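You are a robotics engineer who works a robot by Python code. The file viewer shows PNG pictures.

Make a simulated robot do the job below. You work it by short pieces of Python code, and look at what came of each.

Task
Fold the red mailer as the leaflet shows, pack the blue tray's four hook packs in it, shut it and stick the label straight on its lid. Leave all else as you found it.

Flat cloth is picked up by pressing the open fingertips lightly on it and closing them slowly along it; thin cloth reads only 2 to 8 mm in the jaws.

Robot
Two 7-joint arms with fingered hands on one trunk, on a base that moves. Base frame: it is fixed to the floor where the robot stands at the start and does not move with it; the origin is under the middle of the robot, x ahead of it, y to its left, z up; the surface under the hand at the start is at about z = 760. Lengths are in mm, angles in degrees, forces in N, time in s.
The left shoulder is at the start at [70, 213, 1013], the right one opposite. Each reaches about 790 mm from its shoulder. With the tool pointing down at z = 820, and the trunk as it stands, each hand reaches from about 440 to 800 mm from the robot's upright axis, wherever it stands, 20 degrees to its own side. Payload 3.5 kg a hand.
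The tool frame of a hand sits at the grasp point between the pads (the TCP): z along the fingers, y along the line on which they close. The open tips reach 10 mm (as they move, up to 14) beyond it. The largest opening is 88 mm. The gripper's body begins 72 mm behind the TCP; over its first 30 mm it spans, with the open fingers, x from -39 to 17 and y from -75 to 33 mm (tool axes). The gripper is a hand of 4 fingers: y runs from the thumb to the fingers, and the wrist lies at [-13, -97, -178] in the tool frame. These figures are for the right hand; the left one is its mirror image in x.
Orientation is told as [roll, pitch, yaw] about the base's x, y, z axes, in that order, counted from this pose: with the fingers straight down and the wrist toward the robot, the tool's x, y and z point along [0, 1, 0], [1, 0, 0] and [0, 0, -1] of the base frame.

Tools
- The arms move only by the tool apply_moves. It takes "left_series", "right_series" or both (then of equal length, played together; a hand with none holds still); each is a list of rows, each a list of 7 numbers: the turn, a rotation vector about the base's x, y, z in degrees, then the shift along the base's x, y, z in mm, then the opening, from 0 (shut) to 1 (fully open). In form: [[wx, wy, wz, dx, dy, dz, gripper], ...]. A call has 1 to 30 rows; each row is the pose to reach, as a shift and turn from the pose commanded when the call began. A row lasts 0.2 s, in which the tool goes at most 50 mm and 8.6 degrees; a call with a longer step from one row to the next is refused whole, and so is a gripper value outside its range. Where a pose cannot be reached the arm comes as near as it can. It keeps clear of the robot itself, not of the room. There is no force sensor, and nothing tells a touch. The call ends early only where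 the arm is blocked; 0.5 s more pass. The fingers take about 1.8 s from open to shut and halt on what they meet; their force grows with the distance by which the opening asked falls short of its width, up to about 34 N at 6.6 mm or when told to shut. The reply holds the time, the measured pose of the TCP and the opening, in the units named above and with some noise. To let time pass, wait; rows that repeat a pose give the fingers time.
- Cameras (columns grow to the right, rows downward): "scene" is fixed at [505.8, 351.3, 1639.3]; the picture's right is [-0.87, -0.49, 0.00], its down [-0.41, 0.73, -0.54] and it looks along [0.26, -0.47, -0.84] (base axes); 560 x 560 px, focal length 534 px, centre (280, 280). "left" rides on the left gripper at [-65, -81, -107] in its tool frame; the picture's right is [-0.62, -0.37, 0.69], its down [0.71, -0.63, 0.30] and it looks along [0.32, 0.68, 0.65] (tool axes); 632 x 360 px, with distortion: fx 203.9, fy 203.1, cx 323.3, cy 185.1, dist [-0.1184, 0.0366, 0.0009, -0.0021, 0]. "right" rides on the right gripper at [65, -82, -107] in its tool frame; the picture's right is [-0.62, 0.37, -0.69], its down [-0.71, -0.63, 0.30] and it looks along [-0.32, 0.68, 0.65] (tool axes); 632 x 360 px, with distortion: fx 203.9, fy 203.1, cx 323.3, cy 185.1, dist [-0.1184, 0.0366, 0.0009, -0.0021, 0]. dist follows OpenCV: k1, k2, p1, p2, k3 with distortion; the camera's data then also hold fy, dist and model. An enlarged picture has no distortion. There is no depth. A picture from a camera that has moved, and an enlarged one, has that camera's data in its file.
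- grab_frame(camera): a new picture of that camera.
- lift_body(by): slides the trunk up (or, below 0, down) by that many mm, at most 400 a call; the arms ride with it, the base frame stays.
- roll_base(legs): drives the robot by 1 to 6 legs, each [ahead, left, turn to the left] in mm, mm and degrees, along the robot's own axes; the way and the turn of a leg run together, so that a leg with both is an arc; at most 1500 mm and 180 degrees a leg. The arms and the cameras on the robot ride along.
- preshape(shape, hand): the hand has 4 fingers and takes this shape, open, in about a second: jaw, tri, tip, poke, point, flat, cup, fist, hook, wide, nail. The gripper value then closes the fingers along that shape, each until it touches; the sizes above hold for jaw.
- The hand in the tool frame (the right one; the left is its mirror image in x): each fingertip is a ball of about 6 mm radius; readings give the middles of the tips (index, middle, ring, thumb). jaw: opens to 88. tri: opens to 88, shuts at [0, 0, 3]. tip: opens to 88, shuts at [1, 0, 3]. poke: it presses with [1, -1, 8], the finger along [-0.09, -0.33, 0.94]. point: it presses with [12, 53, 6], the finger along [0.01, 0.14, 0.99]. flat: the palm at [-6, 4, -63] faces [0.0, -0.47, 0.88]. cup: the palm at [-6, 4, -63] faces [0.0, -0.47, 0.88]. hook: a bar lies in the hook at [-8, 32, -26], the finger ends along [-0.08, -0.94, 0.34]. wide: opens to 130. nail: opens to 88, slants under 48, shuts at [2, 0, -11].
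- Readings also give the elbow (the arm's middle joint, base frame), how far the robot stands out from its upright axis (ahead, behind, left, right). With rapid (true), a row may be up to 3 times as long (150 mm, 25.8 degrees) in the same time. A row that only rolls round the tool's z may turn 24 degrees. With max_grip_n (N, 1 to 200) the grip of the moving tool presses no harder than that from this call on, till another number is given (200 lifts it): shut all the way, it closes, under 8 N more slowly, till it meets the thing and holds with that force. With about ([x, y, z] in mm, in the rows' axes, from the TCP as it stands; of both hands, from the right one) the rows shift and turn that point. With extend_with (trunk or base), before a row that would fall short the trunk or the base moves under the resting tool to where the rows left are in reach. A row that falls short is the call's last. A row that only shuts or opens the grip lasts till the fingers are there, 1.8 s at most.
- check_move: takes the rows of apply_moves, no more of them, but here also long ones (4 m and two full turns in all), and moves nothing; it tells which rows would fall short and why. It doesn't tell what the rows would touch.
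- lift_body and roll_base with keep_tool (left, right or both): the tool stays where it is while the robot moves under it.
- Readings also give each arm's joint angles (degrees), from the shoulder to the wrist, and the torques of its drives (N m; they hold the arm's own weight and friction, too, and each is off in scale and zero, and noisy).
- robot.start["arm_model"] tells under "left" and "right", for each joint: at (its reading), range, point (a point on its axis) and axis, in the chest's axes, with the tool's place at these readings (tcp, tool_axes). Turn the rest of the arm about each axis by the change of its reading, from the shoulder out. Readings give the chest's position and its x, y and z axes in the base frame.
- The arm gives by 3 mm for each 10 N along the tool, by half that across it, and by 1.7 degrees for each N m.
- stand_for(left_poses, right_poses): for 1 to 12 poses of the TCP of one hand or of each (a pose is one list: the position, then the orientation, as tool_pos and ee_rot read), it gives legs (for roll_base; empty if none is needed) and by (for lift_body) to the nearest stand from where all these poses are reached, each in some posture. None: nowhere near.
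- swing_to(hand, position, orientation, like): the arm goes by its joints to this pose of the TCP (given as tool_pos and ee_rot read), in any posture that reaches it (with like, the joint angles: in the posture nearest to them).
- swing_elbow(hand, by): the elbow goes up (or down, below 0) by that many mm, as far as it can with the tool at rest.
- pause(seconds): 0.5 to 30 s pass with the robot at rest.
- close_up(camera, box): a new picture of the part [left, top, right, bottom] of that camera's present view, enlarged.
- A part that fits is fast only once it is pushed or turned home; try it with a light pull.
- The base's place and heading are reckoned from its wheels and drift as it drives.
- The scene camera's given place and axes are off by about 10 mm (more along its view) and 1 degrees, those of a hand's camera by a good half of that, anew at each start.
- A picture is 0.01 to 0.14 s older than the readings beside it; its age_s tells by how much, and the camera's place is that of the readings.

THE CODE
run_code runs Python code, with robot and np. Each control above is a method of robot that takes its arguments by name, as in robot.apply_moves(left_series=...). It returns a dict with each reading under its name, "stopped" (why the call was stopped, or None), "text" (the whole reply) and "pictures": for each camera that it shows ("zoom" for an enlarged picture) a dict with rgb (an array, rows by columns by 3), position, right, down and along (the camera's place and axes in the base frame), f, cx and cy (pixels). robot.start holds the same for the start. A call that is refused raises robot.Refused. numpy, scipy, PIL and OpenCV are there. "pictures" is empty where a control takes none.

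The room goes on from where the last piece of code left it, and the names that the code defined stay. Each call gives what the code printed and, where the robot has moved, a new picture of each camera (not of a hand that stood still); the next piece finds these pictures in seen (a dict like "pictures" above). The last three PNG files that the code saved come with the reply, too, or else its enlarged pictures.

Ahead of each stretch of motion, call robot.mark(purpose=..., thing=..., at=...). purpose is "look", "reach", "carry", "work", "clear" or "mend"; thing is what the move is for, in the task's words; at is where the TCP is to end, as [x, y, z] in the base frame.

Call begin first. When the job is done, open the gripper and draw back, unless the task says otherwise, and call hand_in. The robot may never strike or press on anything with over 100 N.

Request:
begin()

```text
The code runs in /workdir/runs/start0.
t: 0.0
left_tool_pos: [504.2, 247.1, 895.3]
left_ee_rot: [0.1, 0.2, -0.1]
left_width: 87.5
left_shape: jaw
left_fingertips: [[-4.7, 48.5, 2.0], [9.3, 50.6, 3.3], [22.6, 50.1, 0.2], [1.0, -49.3, 0.4]]
left_joint angles: [160.6, 3.2, -8.4, 120.1, -5.2, -3.4, -7.0]
left_joint torques: [6.8, -1.27, 0.05, -2.86, -0.2, 0.3, 0.11]
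left_elbow: [196.5, 233.4, 1282.3]
right_tool_pos: [508.8, -235.9, 974.4]
right_ee_rot: [0.1, 0.1, 0.0]
right_width: 87.7
right_shape: jaw
right_fingertips: [[5.1, 49.5, 2.4], [-9.0, 50.2, 3.3], [-23.5, 49.5, 0.3], [0.5, -50.4, 1.0]]
right_joint angles: [169.6, 9.3, 1.3, 113.8, 7.7, -18.3, -8.4]
right_joint torques: [9.12, -2.11, 1.56, -4.82, -0.16, 0.43, 0.11]
right_elbow: [150.1, -261.7, 1296.6]
trunk travel left (down, up): [-576.0, 264.0]
robot x, y, heading: [0.3, -4.6, -0.0]
stands out: [574.0, 265.0, 301.0, 313.0]
chest position: [3.0, 0.4, 1012.6]
chest axes: [[1.0, 0.0, -0.0026], [0.0, 1.0, 0.0], [0.0026, 0.0, 1.0]]
at 0 s; pictures: scene, right, left
```

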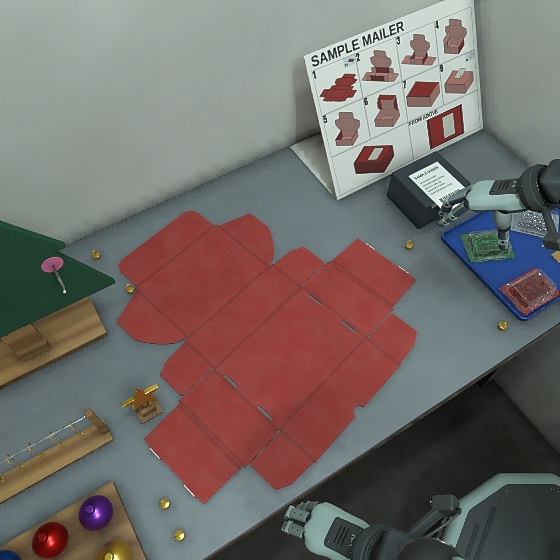

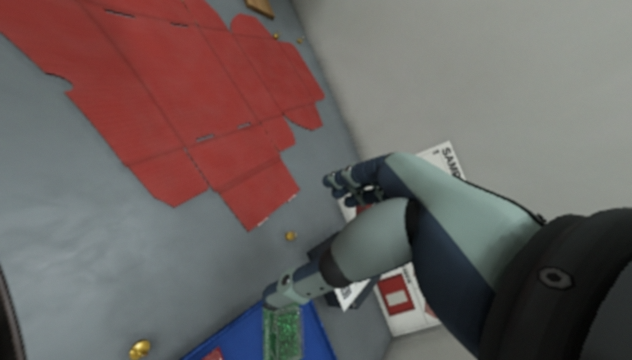

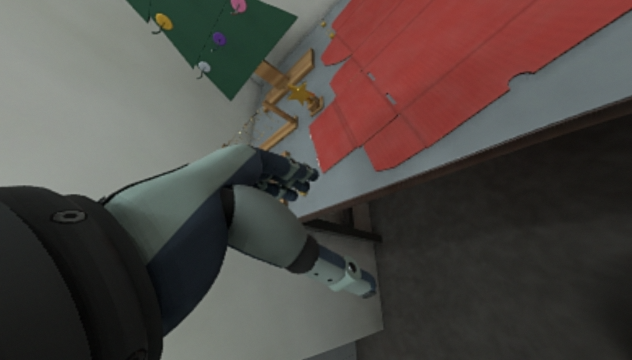

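```python
from PIL import Image
import cv2, os
print(os.getcwd())
print(robot.start.keys())
for k,v in robot.start['pictures'].items():
    print(k,{a:b for a,b in v.items() if a!='rgb'})
print(robot.start['arm_model'])
def zoom(cam,box,name=None):
    r=robot.close_up(camera=cam,box=box)
    p=r['pictures']['zoom']
    if name: Image.fromarray(p['rgb']).save(name)
    return p
z1=zoom('scene',[295,0,495,200],'z1.png')
print({a:b for a,b in z1.items() if a!='rgb'}, z1['rgb'].shape)
z2=zoom('scene',[380,150,560,330],'z2.png')
z3=zoom('scene',[110,195,430,515],'z3.png')
```

```text
/workdir/runs/start0
dict_keys(['stopped', 'text', 't', 'left_tool_pos', 'left_ee_rot', 'left_width', 'left_shape', 'left_fingertips', 'left_joint angles', 'left_joint torques', 'left_elbow', 'right_tool_pos', 'right_ee_rot', 'right_width', 'right_shape', 'right_fingertips', 'right_joint angles', 'right_joint torques', 'right_elbow', 'trunk travel left (down, up)', 'robot x, y, heading', 'stands out', 'chest position', 'chest axes', 'pictures', 'arm_model'])
scene {'position': array([ 505.8,  351.3, 1639.3]), 'right': array([-0.8712, -0.491 ,  0.    ]), 'down': array([-0.4137,  0.734 , -0.5387]), 'along': array([ 0.2645, -0.4693, -0.8425]), 'f': 533.8, 'cx': 280.0, 'cy': 280.0, 'age_s': 0.094}
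right {'position': array([ 428.7, -171.3, 1082. ]), 'right': array([ 0.369 , -0.6182,  0.694 ]), 'down': array([-0.6299, -0.7154, -0.3024]), 'along': array([ 0.6834, -0.3256, -0.6534]), 'f': 203.9, 'cx': 323.3, 'cy': 185.1, 'fy': 203.1, 'dist': array([-0.1184,  0.0366,  0.0009, -0.0021,  0.    ]), 'model': 'radial', 'age_s': 0.047}
left {'position': array([ 423.5,  181.8, 1004.1]), 'right': array([-0.3686, -0.6205, -0.6922]), 'down': array([-0.6318,  0.7134, -0.3031]), 'along': array([ 0.6818,  0.3256, -0.655 ]), 'f': 203.9, 'cx': 323.3, 'cy': 185.1, 'fy': 203.1, 'dist': array([-0.1184,  0.0366,  0.0009, -0.0021,  0.    ]), 'model': 'radial', 'age_s': 0.027}
{'left': {'at': [160.55, 3.23, -8.39, 120.11, -5.23, -3.44, -7.01], 'range': [[-66.0, 170.0], [-23.0, 147.0], [-147.0, 147.0], [2.0, 144.0], [-84.0, 84.0], [-115.0, 115.0], [-172.0, 172.0]], 'point': [[67.4, 145.4, 0.3], [67.4, 212.9, 0.3], [96.6, 217.9, 83.7], [191.7, 233.8, 268.7], [355.2, 259.0, 118.5], [402.3, 259.5, 63.7], [435.6, 259.5, 19.9]], 'axis': [[0.0, -1.0, 0.0], [-0.9438, 0.0, 0.3305], [-0.33, -0.0564, -0.9423], [-0.1562, 0.9877, -0.0044], [0.7525, 0.1219, 0.6473], [0.0972, -0.9925, 0.074], [-0.6051, 0.0001, 0.7961]], 'slides': [False, False, False, False, False, False, False], 'tcp': [499.9, 246.9, -113.8], 'tool_axes': [[0.0, 1.0, -0.0001], [1.0, 0.0, 0.0041], [0.0041, -0.0001, -1.0]]}, 'right': {'at': [169.63, 9.34, 1.33, 113.79, 7.69, -18.32, -8.43], 'range': [[-66.0, 170.0], [-23.0, 147.0], [-147.0, 147.0], [2.0, 144.0], [-84.0, 84.0], [-115.0, 115.0], [-172.0, 172.0]], 'point': [[67.4, -145.4, 0.3], [67.4, -212.8, 0.3], [82.9, -227.2, 86.3], [147.5, -260.1, 281.9], [347.6, -245.0, 183.5], [407.1, -248.3, 142.5], [440.3, -248.3, 98.7]], 'axis': [[0.0, -1.0, 0.0], [0.9841, 0.0, -0.1775], [0.1751, -0.1623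, 0.9711], [0.006, 0.9865, 0.1638], [-0.5573, 0.1393, -0.8185], [-0.1171, -0.9892, -0.0886], [0.6051, -0.0003, -0.7961]], 'slides': [False, False, False, False, False, False, False], 'tcp': [504.7, -235.8, -34.9], 'tool_axes': [[0.0003, 1.0, -0.0001], [1.0, -0.0003, 0.0041], [0.0041, -0.0001, -1.0]]}}
{'position': array([ 505.8,  351.3, 1639.3]), 'right': array([-0.8712, -0.491 ,  0.    ]), 'down': array([-0.4137,  0.734 , -0.5387]), 'along': array([ 0.2645, -0.4693, -0.8425]), 'f': 1494.5, 'cx': -42.0, 'cy': 784.0, 'age_s': 0.094} (560, 560, 3)
at 0 s; pictures: z1.png, z2.png, z3.png
```

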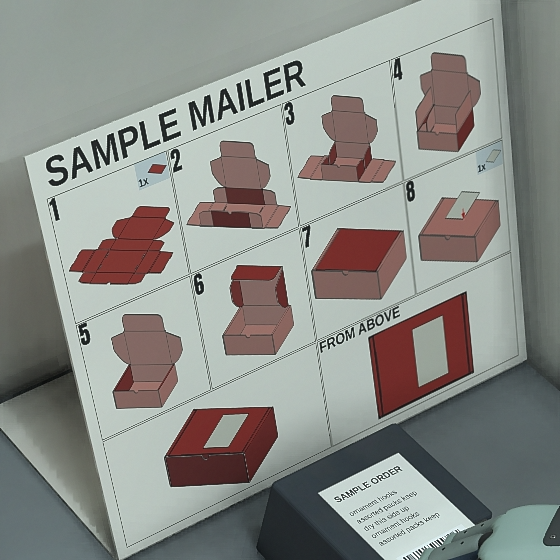

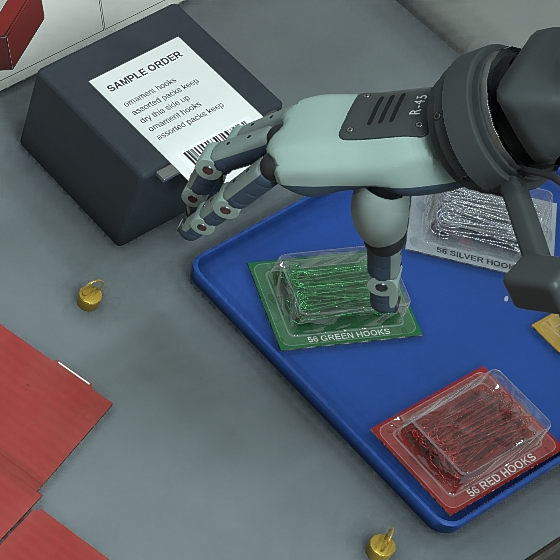

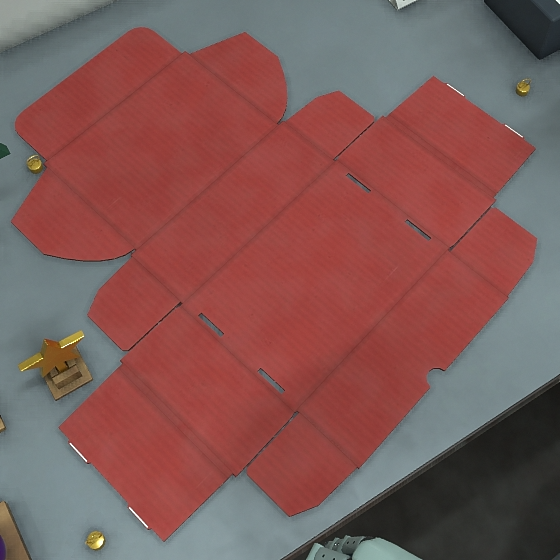

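```python
def big(cam,box,name,s=2):
    p=zoom(cam,box)
    im=Image.fromarray(p['rgb']); im=im.resize((im.width*s,im.height*s),Image.LANCZOS); im.save(name); return p
big('scene',[312,35,402,125],'z1.png')
big('scene',[390,10,480,100],'z2.png')
big('scene',[322,85,412,175],'z3.png')
```

```text
at 0 s; pictures: z1.png, z2.png, z3.png
```

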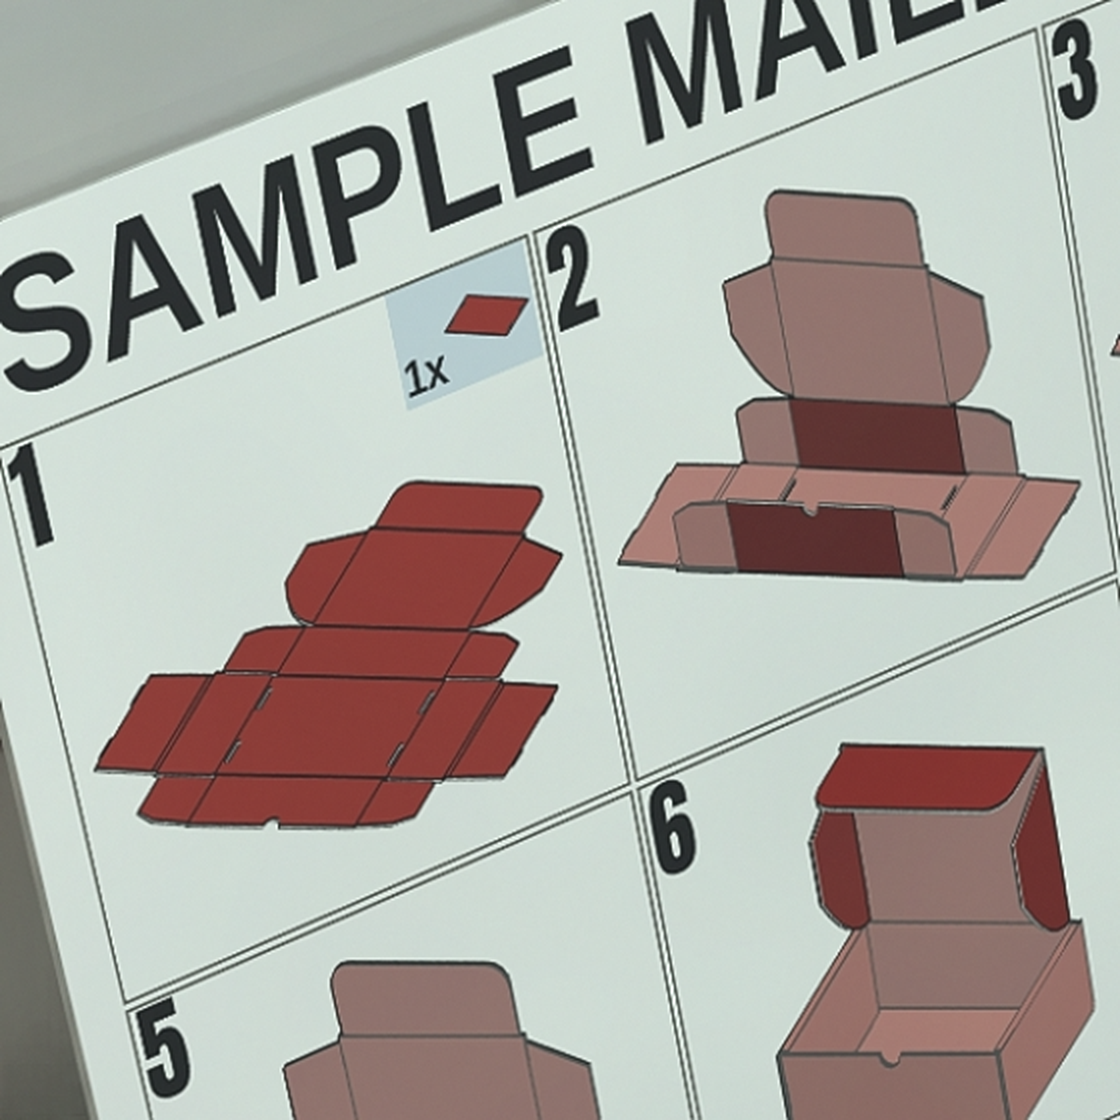

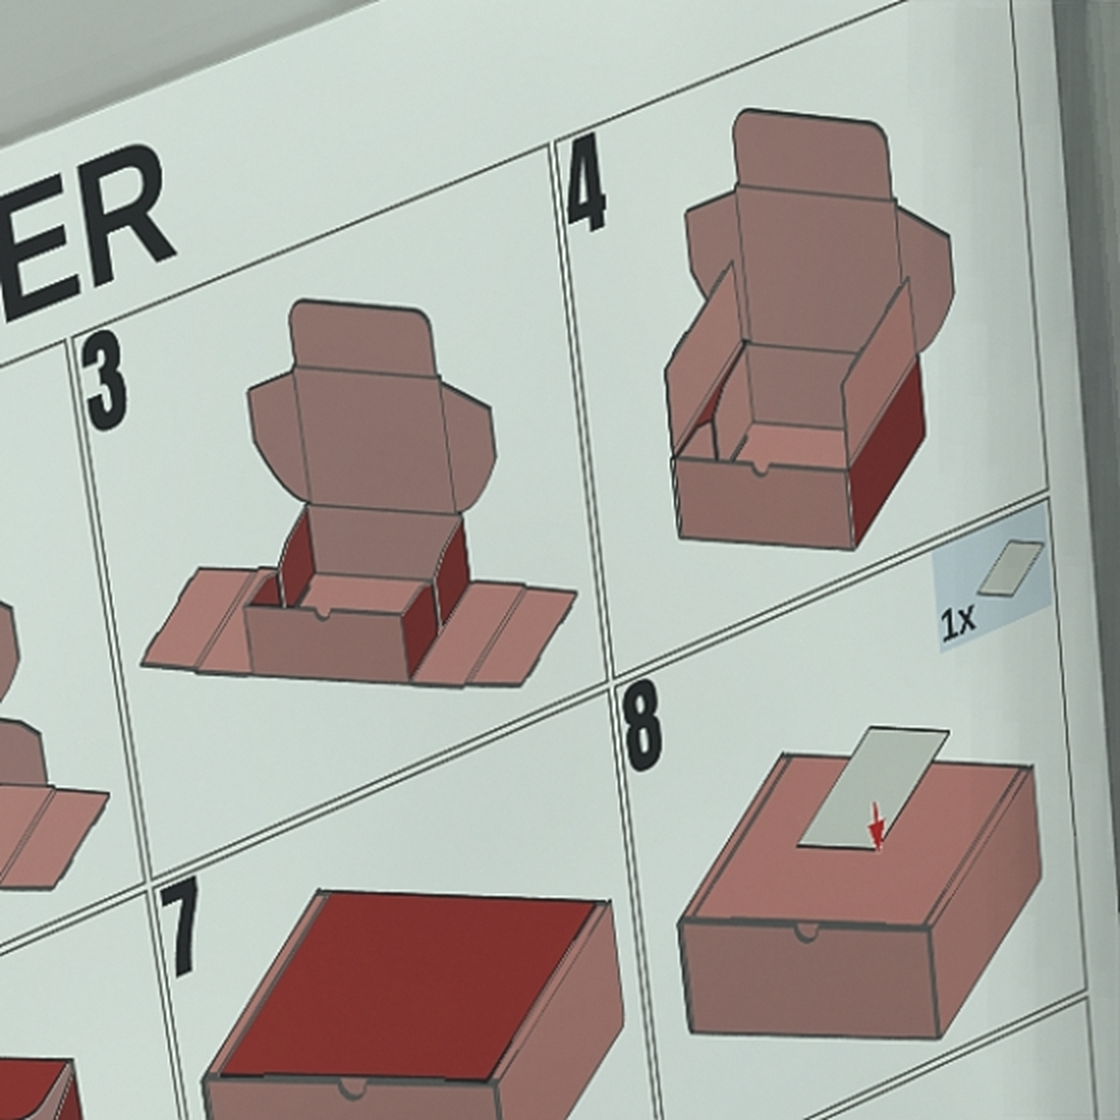

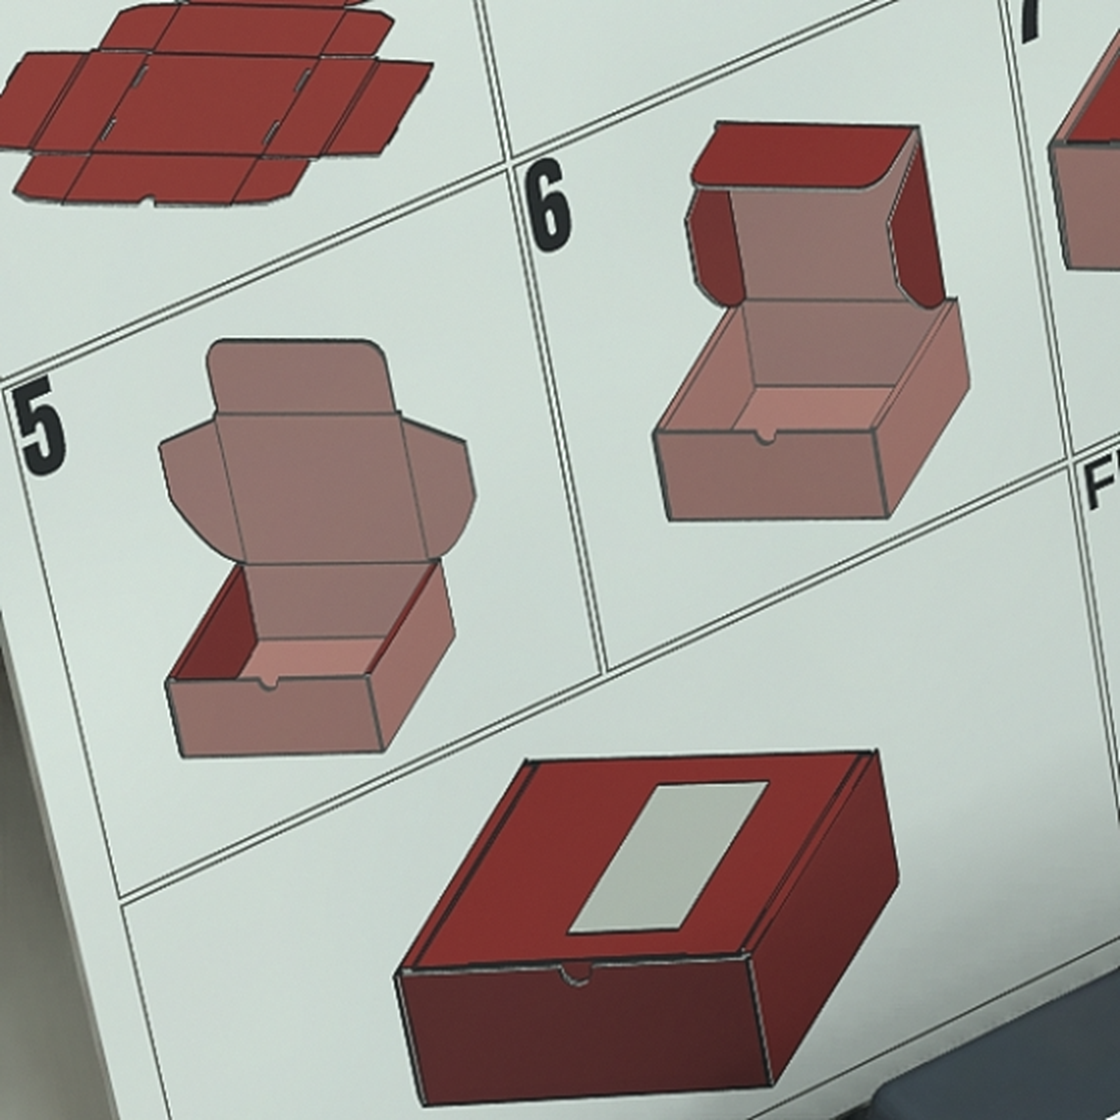

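```python
big('scene',[398,62,488,152],'z1.png')
big('scene',[385,148,475,238],'z2.png')
big('scene',[340,120,410,190],'z3.png')
```

```text
at 0 s; pictures: z1.png, z2.png, z3.png
```

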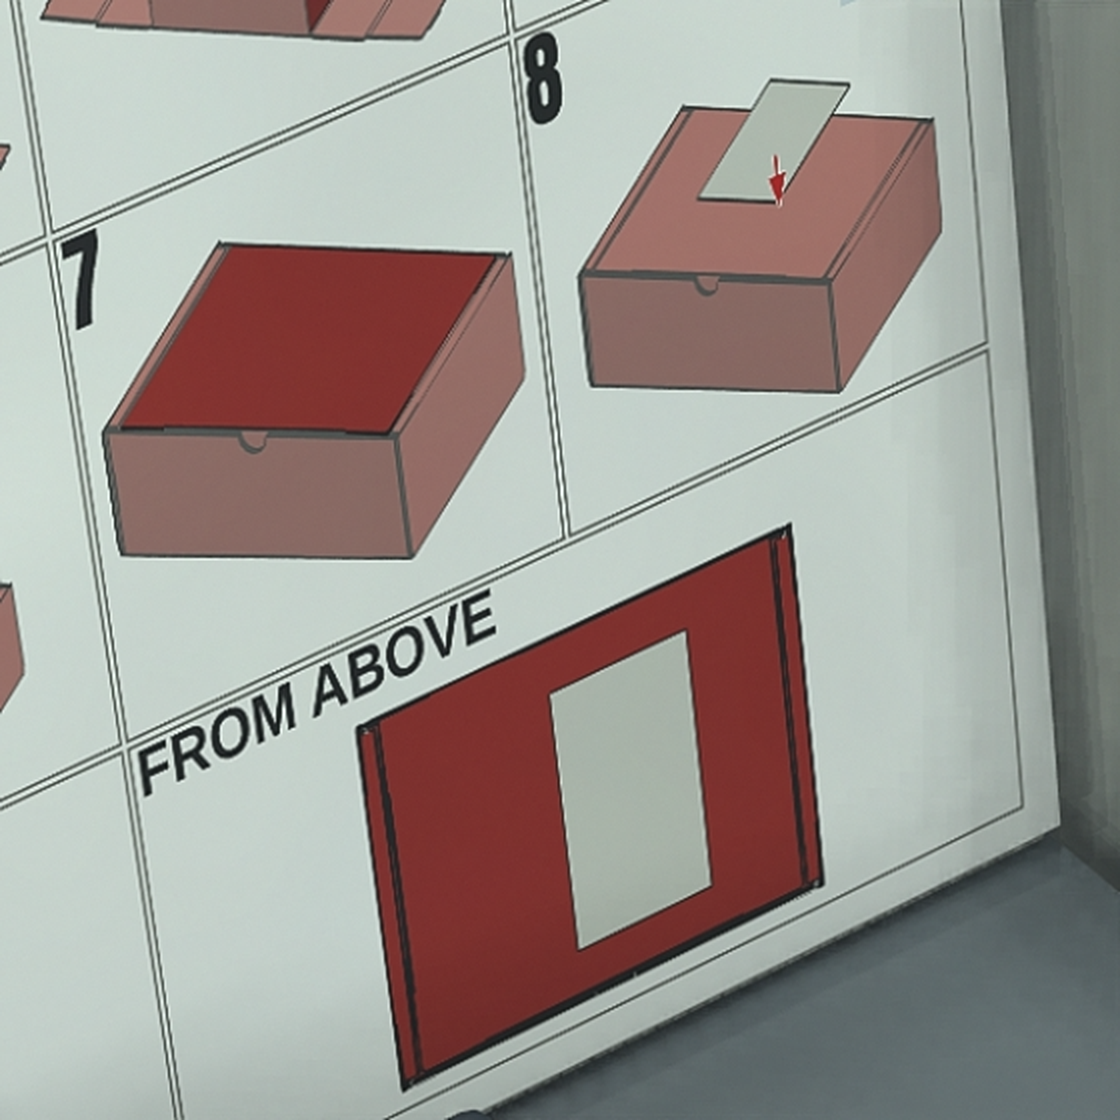

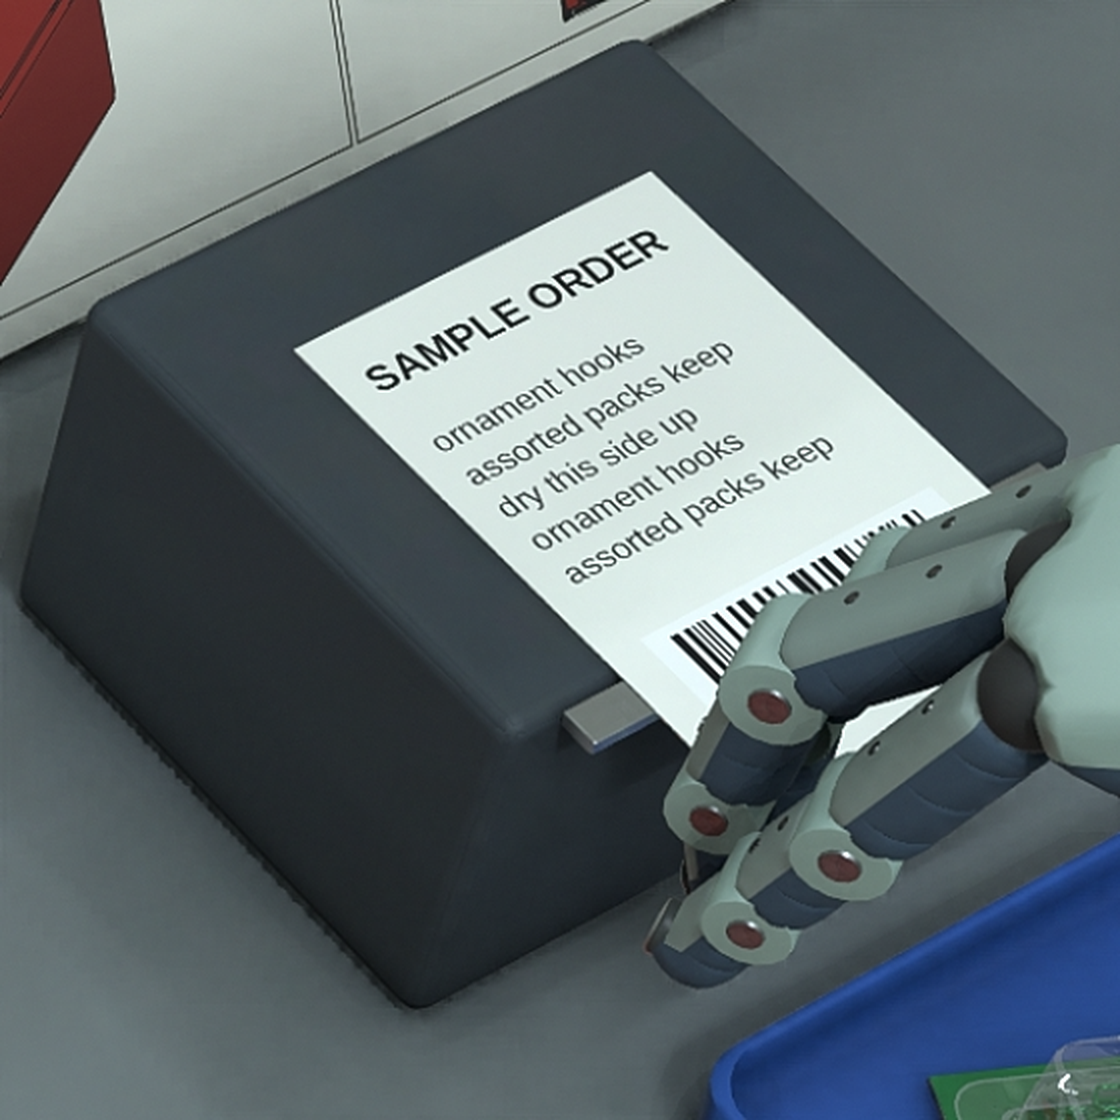

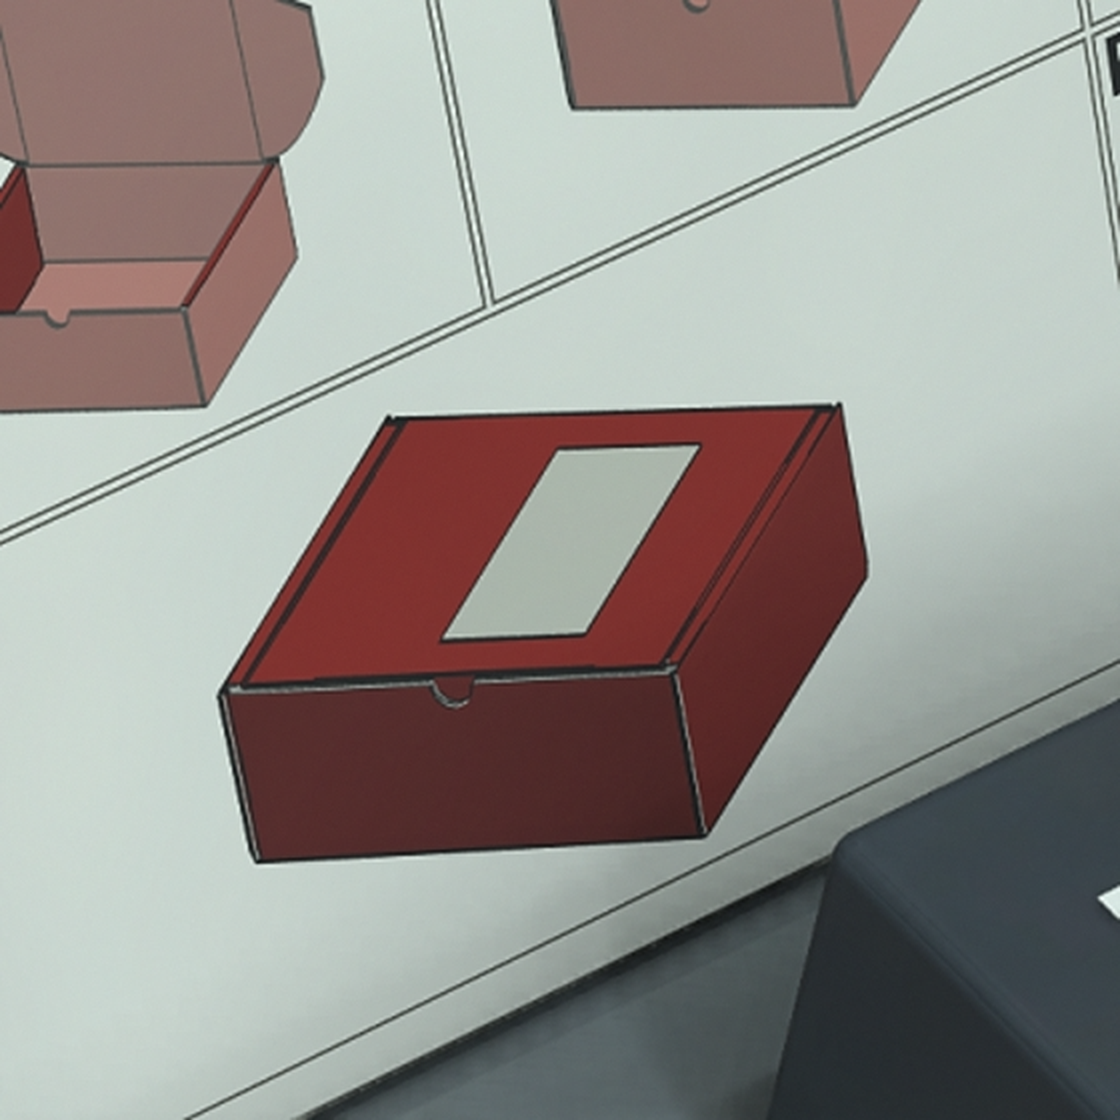

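```python
from scipy.spatial.transform import Rotation as Rot
from PIL import ImageDraw
np.set_printoptions(precision=2,suppress=True,linewidth=150)
def camR(p): return np.array([p['right'],p['down'],p['along']],float)
def proj(p,X):
    X=np.asarray(X,float); sh=X.shape[:-1]; X=X.reshape(-1,3)
    c=(X-p['position'])@camR(p).T
    x=c[:,0]/c[:,2]; y=c[:,1]/c[:,2]
    if 'dist' in p and p['dist'] is not None:
        k1,k2,p1,p2,k3=p['dist']; r2=x*x+y*y; f=1+k1*r2+k2*r2*r2+k3*r2**3
        x,y=x*f+2*p1*x*y+p2*(r2+2*x*x), y*f+p1*(r2+2*y*y)+2*p2*x*y
    uv=np.stack([p['f']*x+p['cx'],p.get('fy',p['f'])*y+p['cy']],1)
    uv[c[:,2]<=1]=-1e4
    return uv.reshape(sh+(2,))
def ray(p,uv):
    u,v=uv
    x=(u-p['cx'])/p['f']; y=(v-p['cy'])/p.get('fy',p['f'])
    if 'dist' in p and p['dist'] is not None:
        k1,k2,p1,p2,k3=p['dist']; x0,y0=x,y
        for i in range(50):
            r2=x*x+y*y; f=1+k1*r2+k2*r2*r2+k3*r2**3
            x=(x0-(2*p1*x*y+p2*(r2+2*x*x)))/f; y=(y0-(p1*(r2+2*y*y)+2*p2*x*y))/f
    d=np.array([x,y,1.])@camR(p); return d/np.linalg.norm(d)
def onz(p,uv,z):
    d=ray(p,uv); return p['position']+d*(z-p['position'][2])/d[2]
def tri(obs):
    A=np.zeros((3,3));b=np.zeros(3)
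    for p,uv in obs:
        d=ray(p,uv); M=np.eye(3)-np.outer(d,d); A+=M; b+=M@p['position']
    X=np.linalg.solve(A,b)
    return X,[float(np.linalg.norm(np.cross(X-p['position'],ray(p,uv)))) for p,uv in obs]
def ortho(ps,xr,yr,z,s=2.0,grid=50,name=None):
    # picture: up = +x, left = +y
    W=int((yr[1]-yr[0])*s); H=int((xr[1]-xr[0])*s)
    jj,ii=np.meshgrid(np.arange(W),np.arange(H))
    X=np.stack([xr[1]-(ii+.5)/s,yr[1]-(jj+.5)/s,np.full(ii.shape,z,float)],-1)
    out=np.zeros((H,W,3),np.uint8)
    for p in ps:
        uv=proj(p,X).astype(np.float32)-0.5
        h,w=p['rgb'].shape[:2]
        m=(uv[...,0]>=0)&(uv[...,0]<=w-1)&(uv[...,1]>=0)&(uv[...,1]<=h-1)
        im=cv2.remap(np.ascontiguousarray(p['rgb']),uv[...,0],uv[...,1],cv2.INTER_CUBIC)
        out[m]=im[m]
    im=Image.fromarray(out); d=ImageDraw.Draw(im)
    if grid:
        for x in np.arange(np.ceil(xr[0]/grid)*grid,xr[1],grid):
            d.line([(0,(xr[1]-x)*s),(12,(xr[1]-x)*s)],fill=(255,255,0)); d.text((14,(xr[1]-x)*s-5),str(int(x)),fill=(255,255,0))
            for y in np.arange(np.ceil(yr[0]/grid)*grid,yr[1],grid):
                cx,cy=(yr[1]-y)*s,(xr[1]-x)*s
                d.line([(cx-3,cy),(cx+3,cy)],fill=(255,255,0)); d.line([(cx,cy-3),(cx,cy+3)],fill=(255,255,0))
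        for y in np.arange(np.ceil(yr[0]/grid)*grid,yr[1],grid):
            d.text(((yr[1]-y)*s-8,2),str(int(y)),fill=(255,255,0))
    if name: im.save(name)
    return im
tiles=[robot.start['pictures']['scene']]
for a in range(0,560,140):
    for b in range(140,560,140):
        tiles.append(zoom('scene',[a,b,a+140,b+140]))
tiles0=tiles
ortho(tiles,(400,1200),(-650,550),760,s=1.2,name='o1.png')
ortho(tiles,(500,1080),(-260,380),762,s=2.0,name='o2.png')
```

```text
at 0 s; pictures: o1.png, o2.png
```

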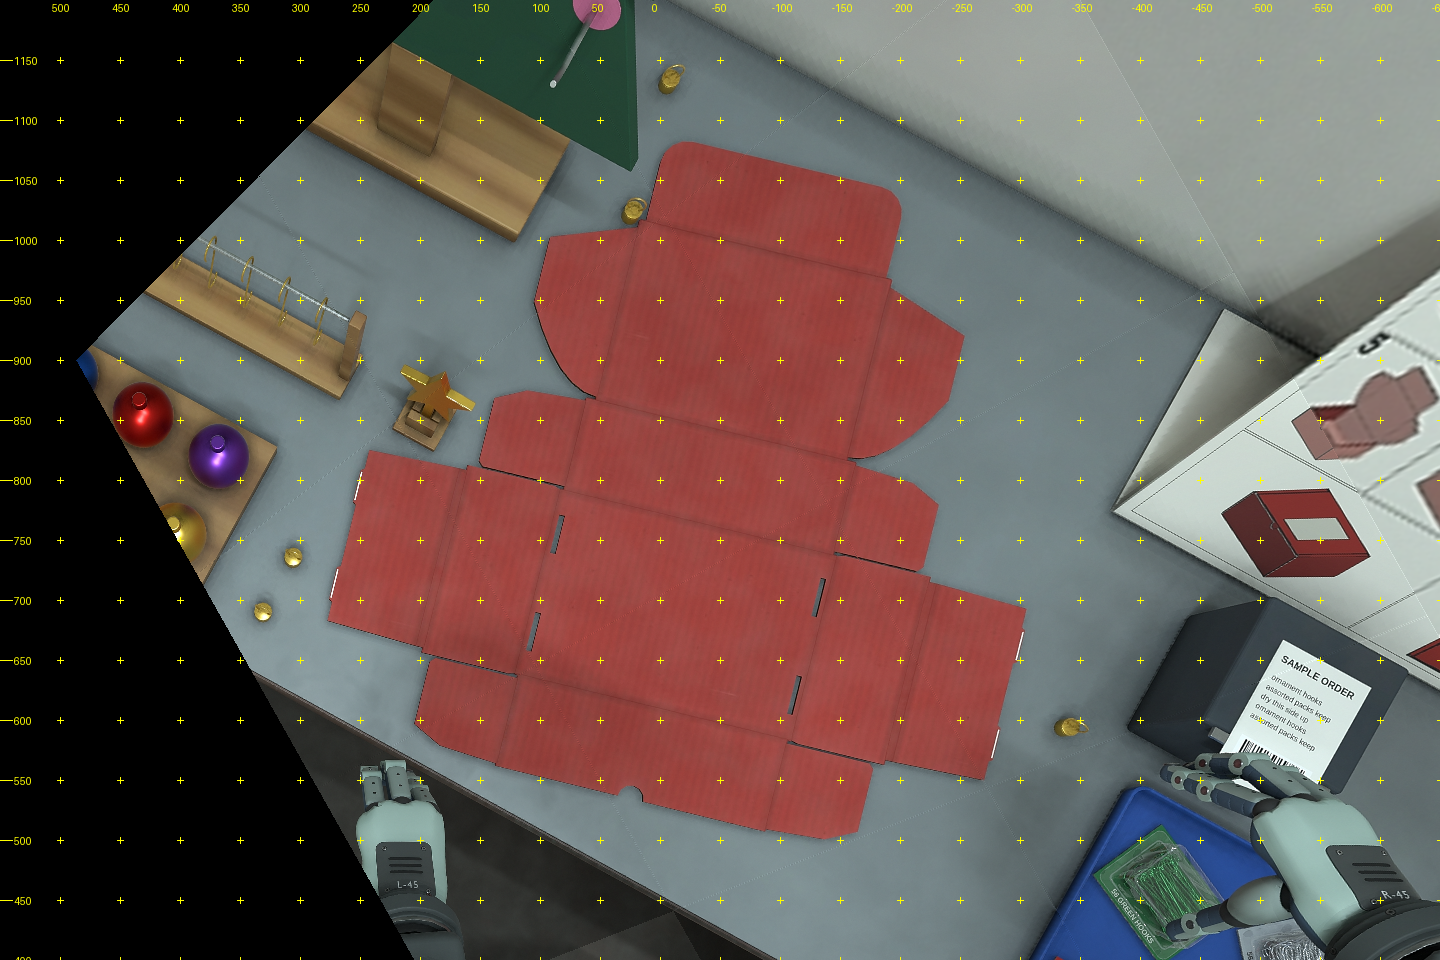

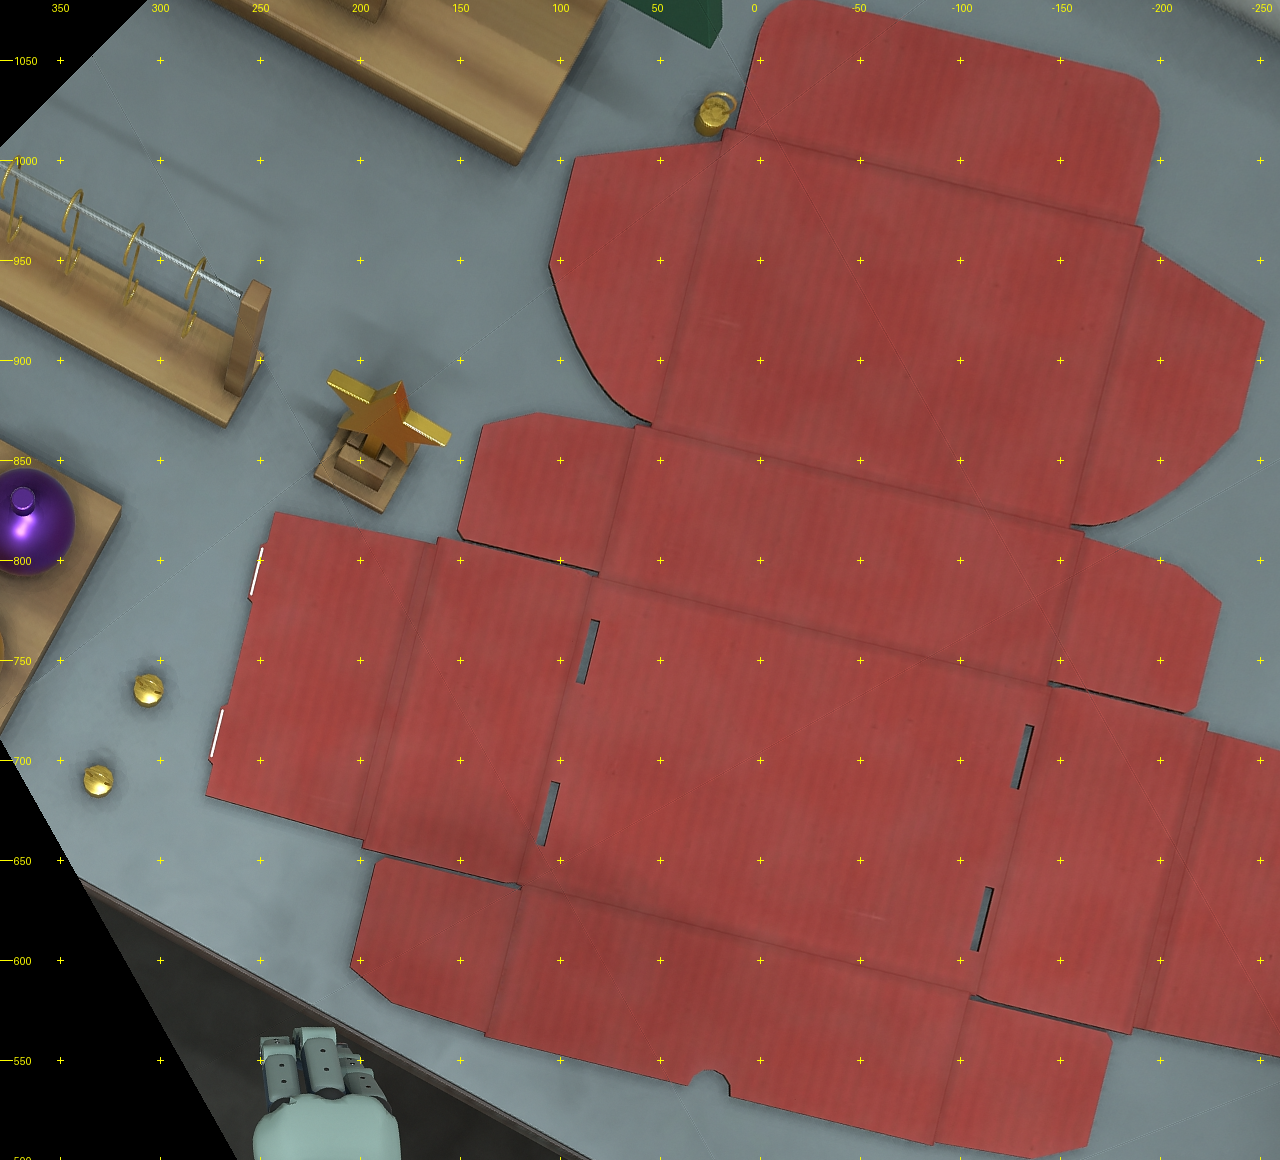

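```python
a=big('left',[290,20,470,200],'z1.png',2)
b=big('left',[440,0,632,150],'z2.png',2)
c=big('right',[110,70,330,250],'z3.png',2)
print(a['rgb'].shape,b['rgb'].shape,{k:v for k,v in a.items() if k!='rgb'})
```

```text
(357, 632, 3) (357, 632, 3) {'position': array([ 423.5,  181.8, 1004.1]), 'right': array([-0.37, -0.62, -0.69]), 'down': array([-0.63,  0.71, -0.3 ]), 'along': array([ 0.68,  0.33, -0.66]), 'f': 363.9, 'cx': 201.5, 'cy': 329.1, 'age_s': 0.027}
at 0 s; pictures: z1.png, z2.png, z3.png
```

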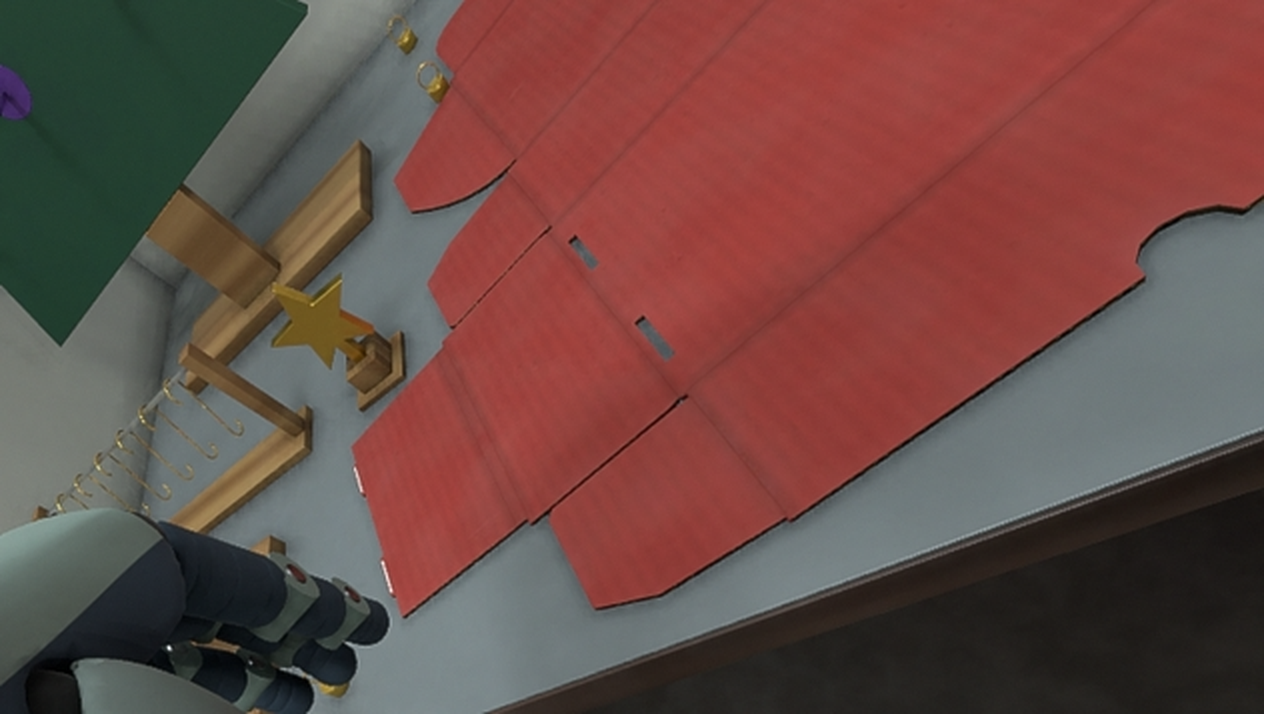

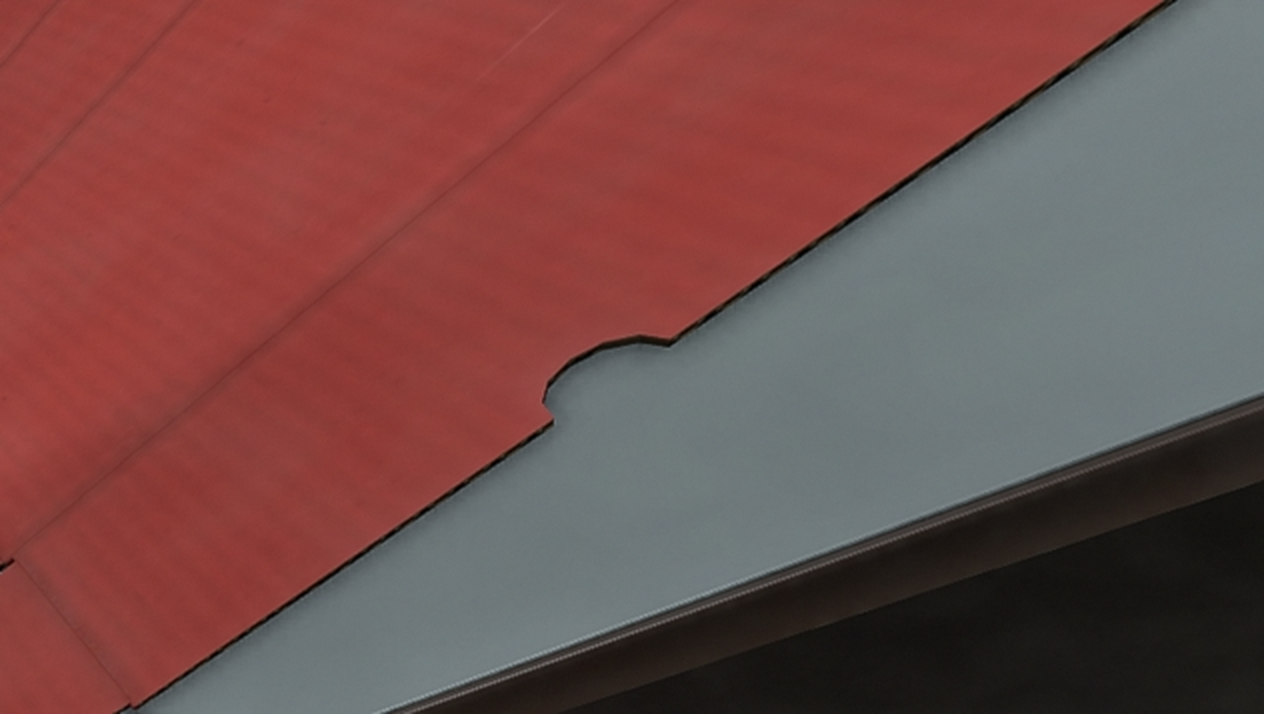

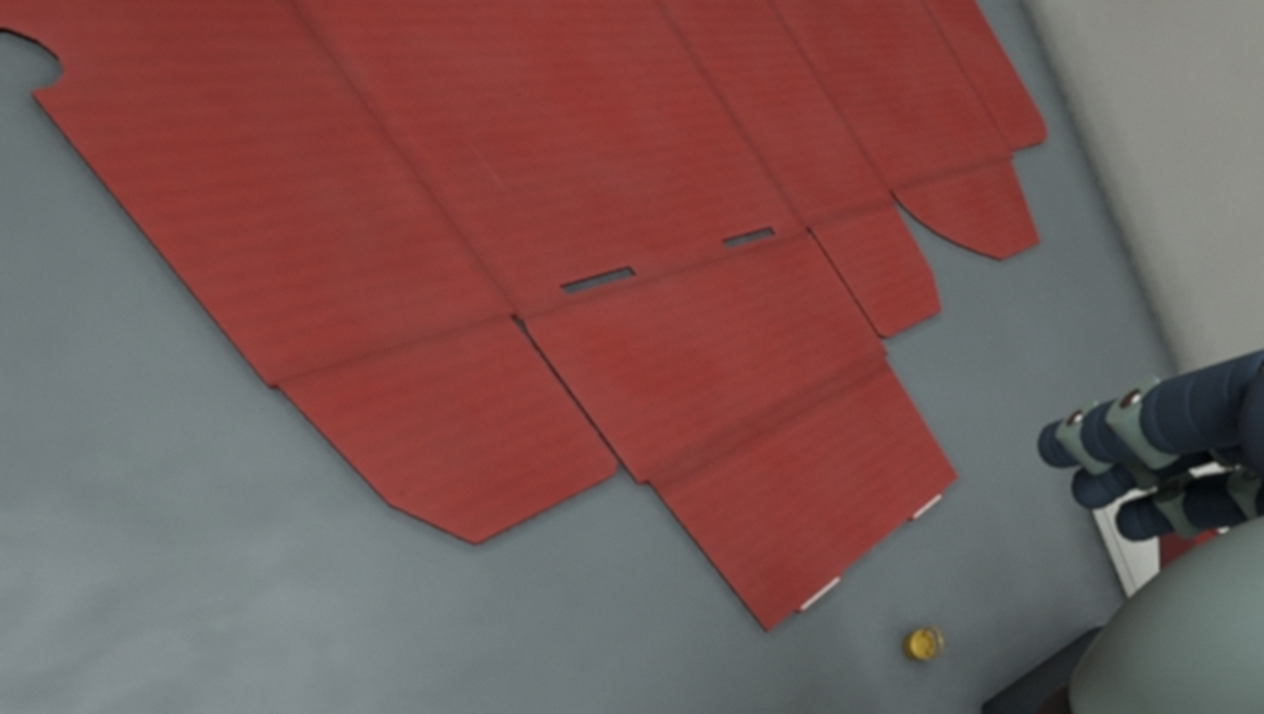

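```python
big('scene',[235,415,325,505],'z1.png')
big('scene',[135,405,235,505],'z2.png')
big('scene',[110,280,220,390],'z3.png')
```

```text
at 0 s; pictures: z1.png, z2.png, z3.png
```

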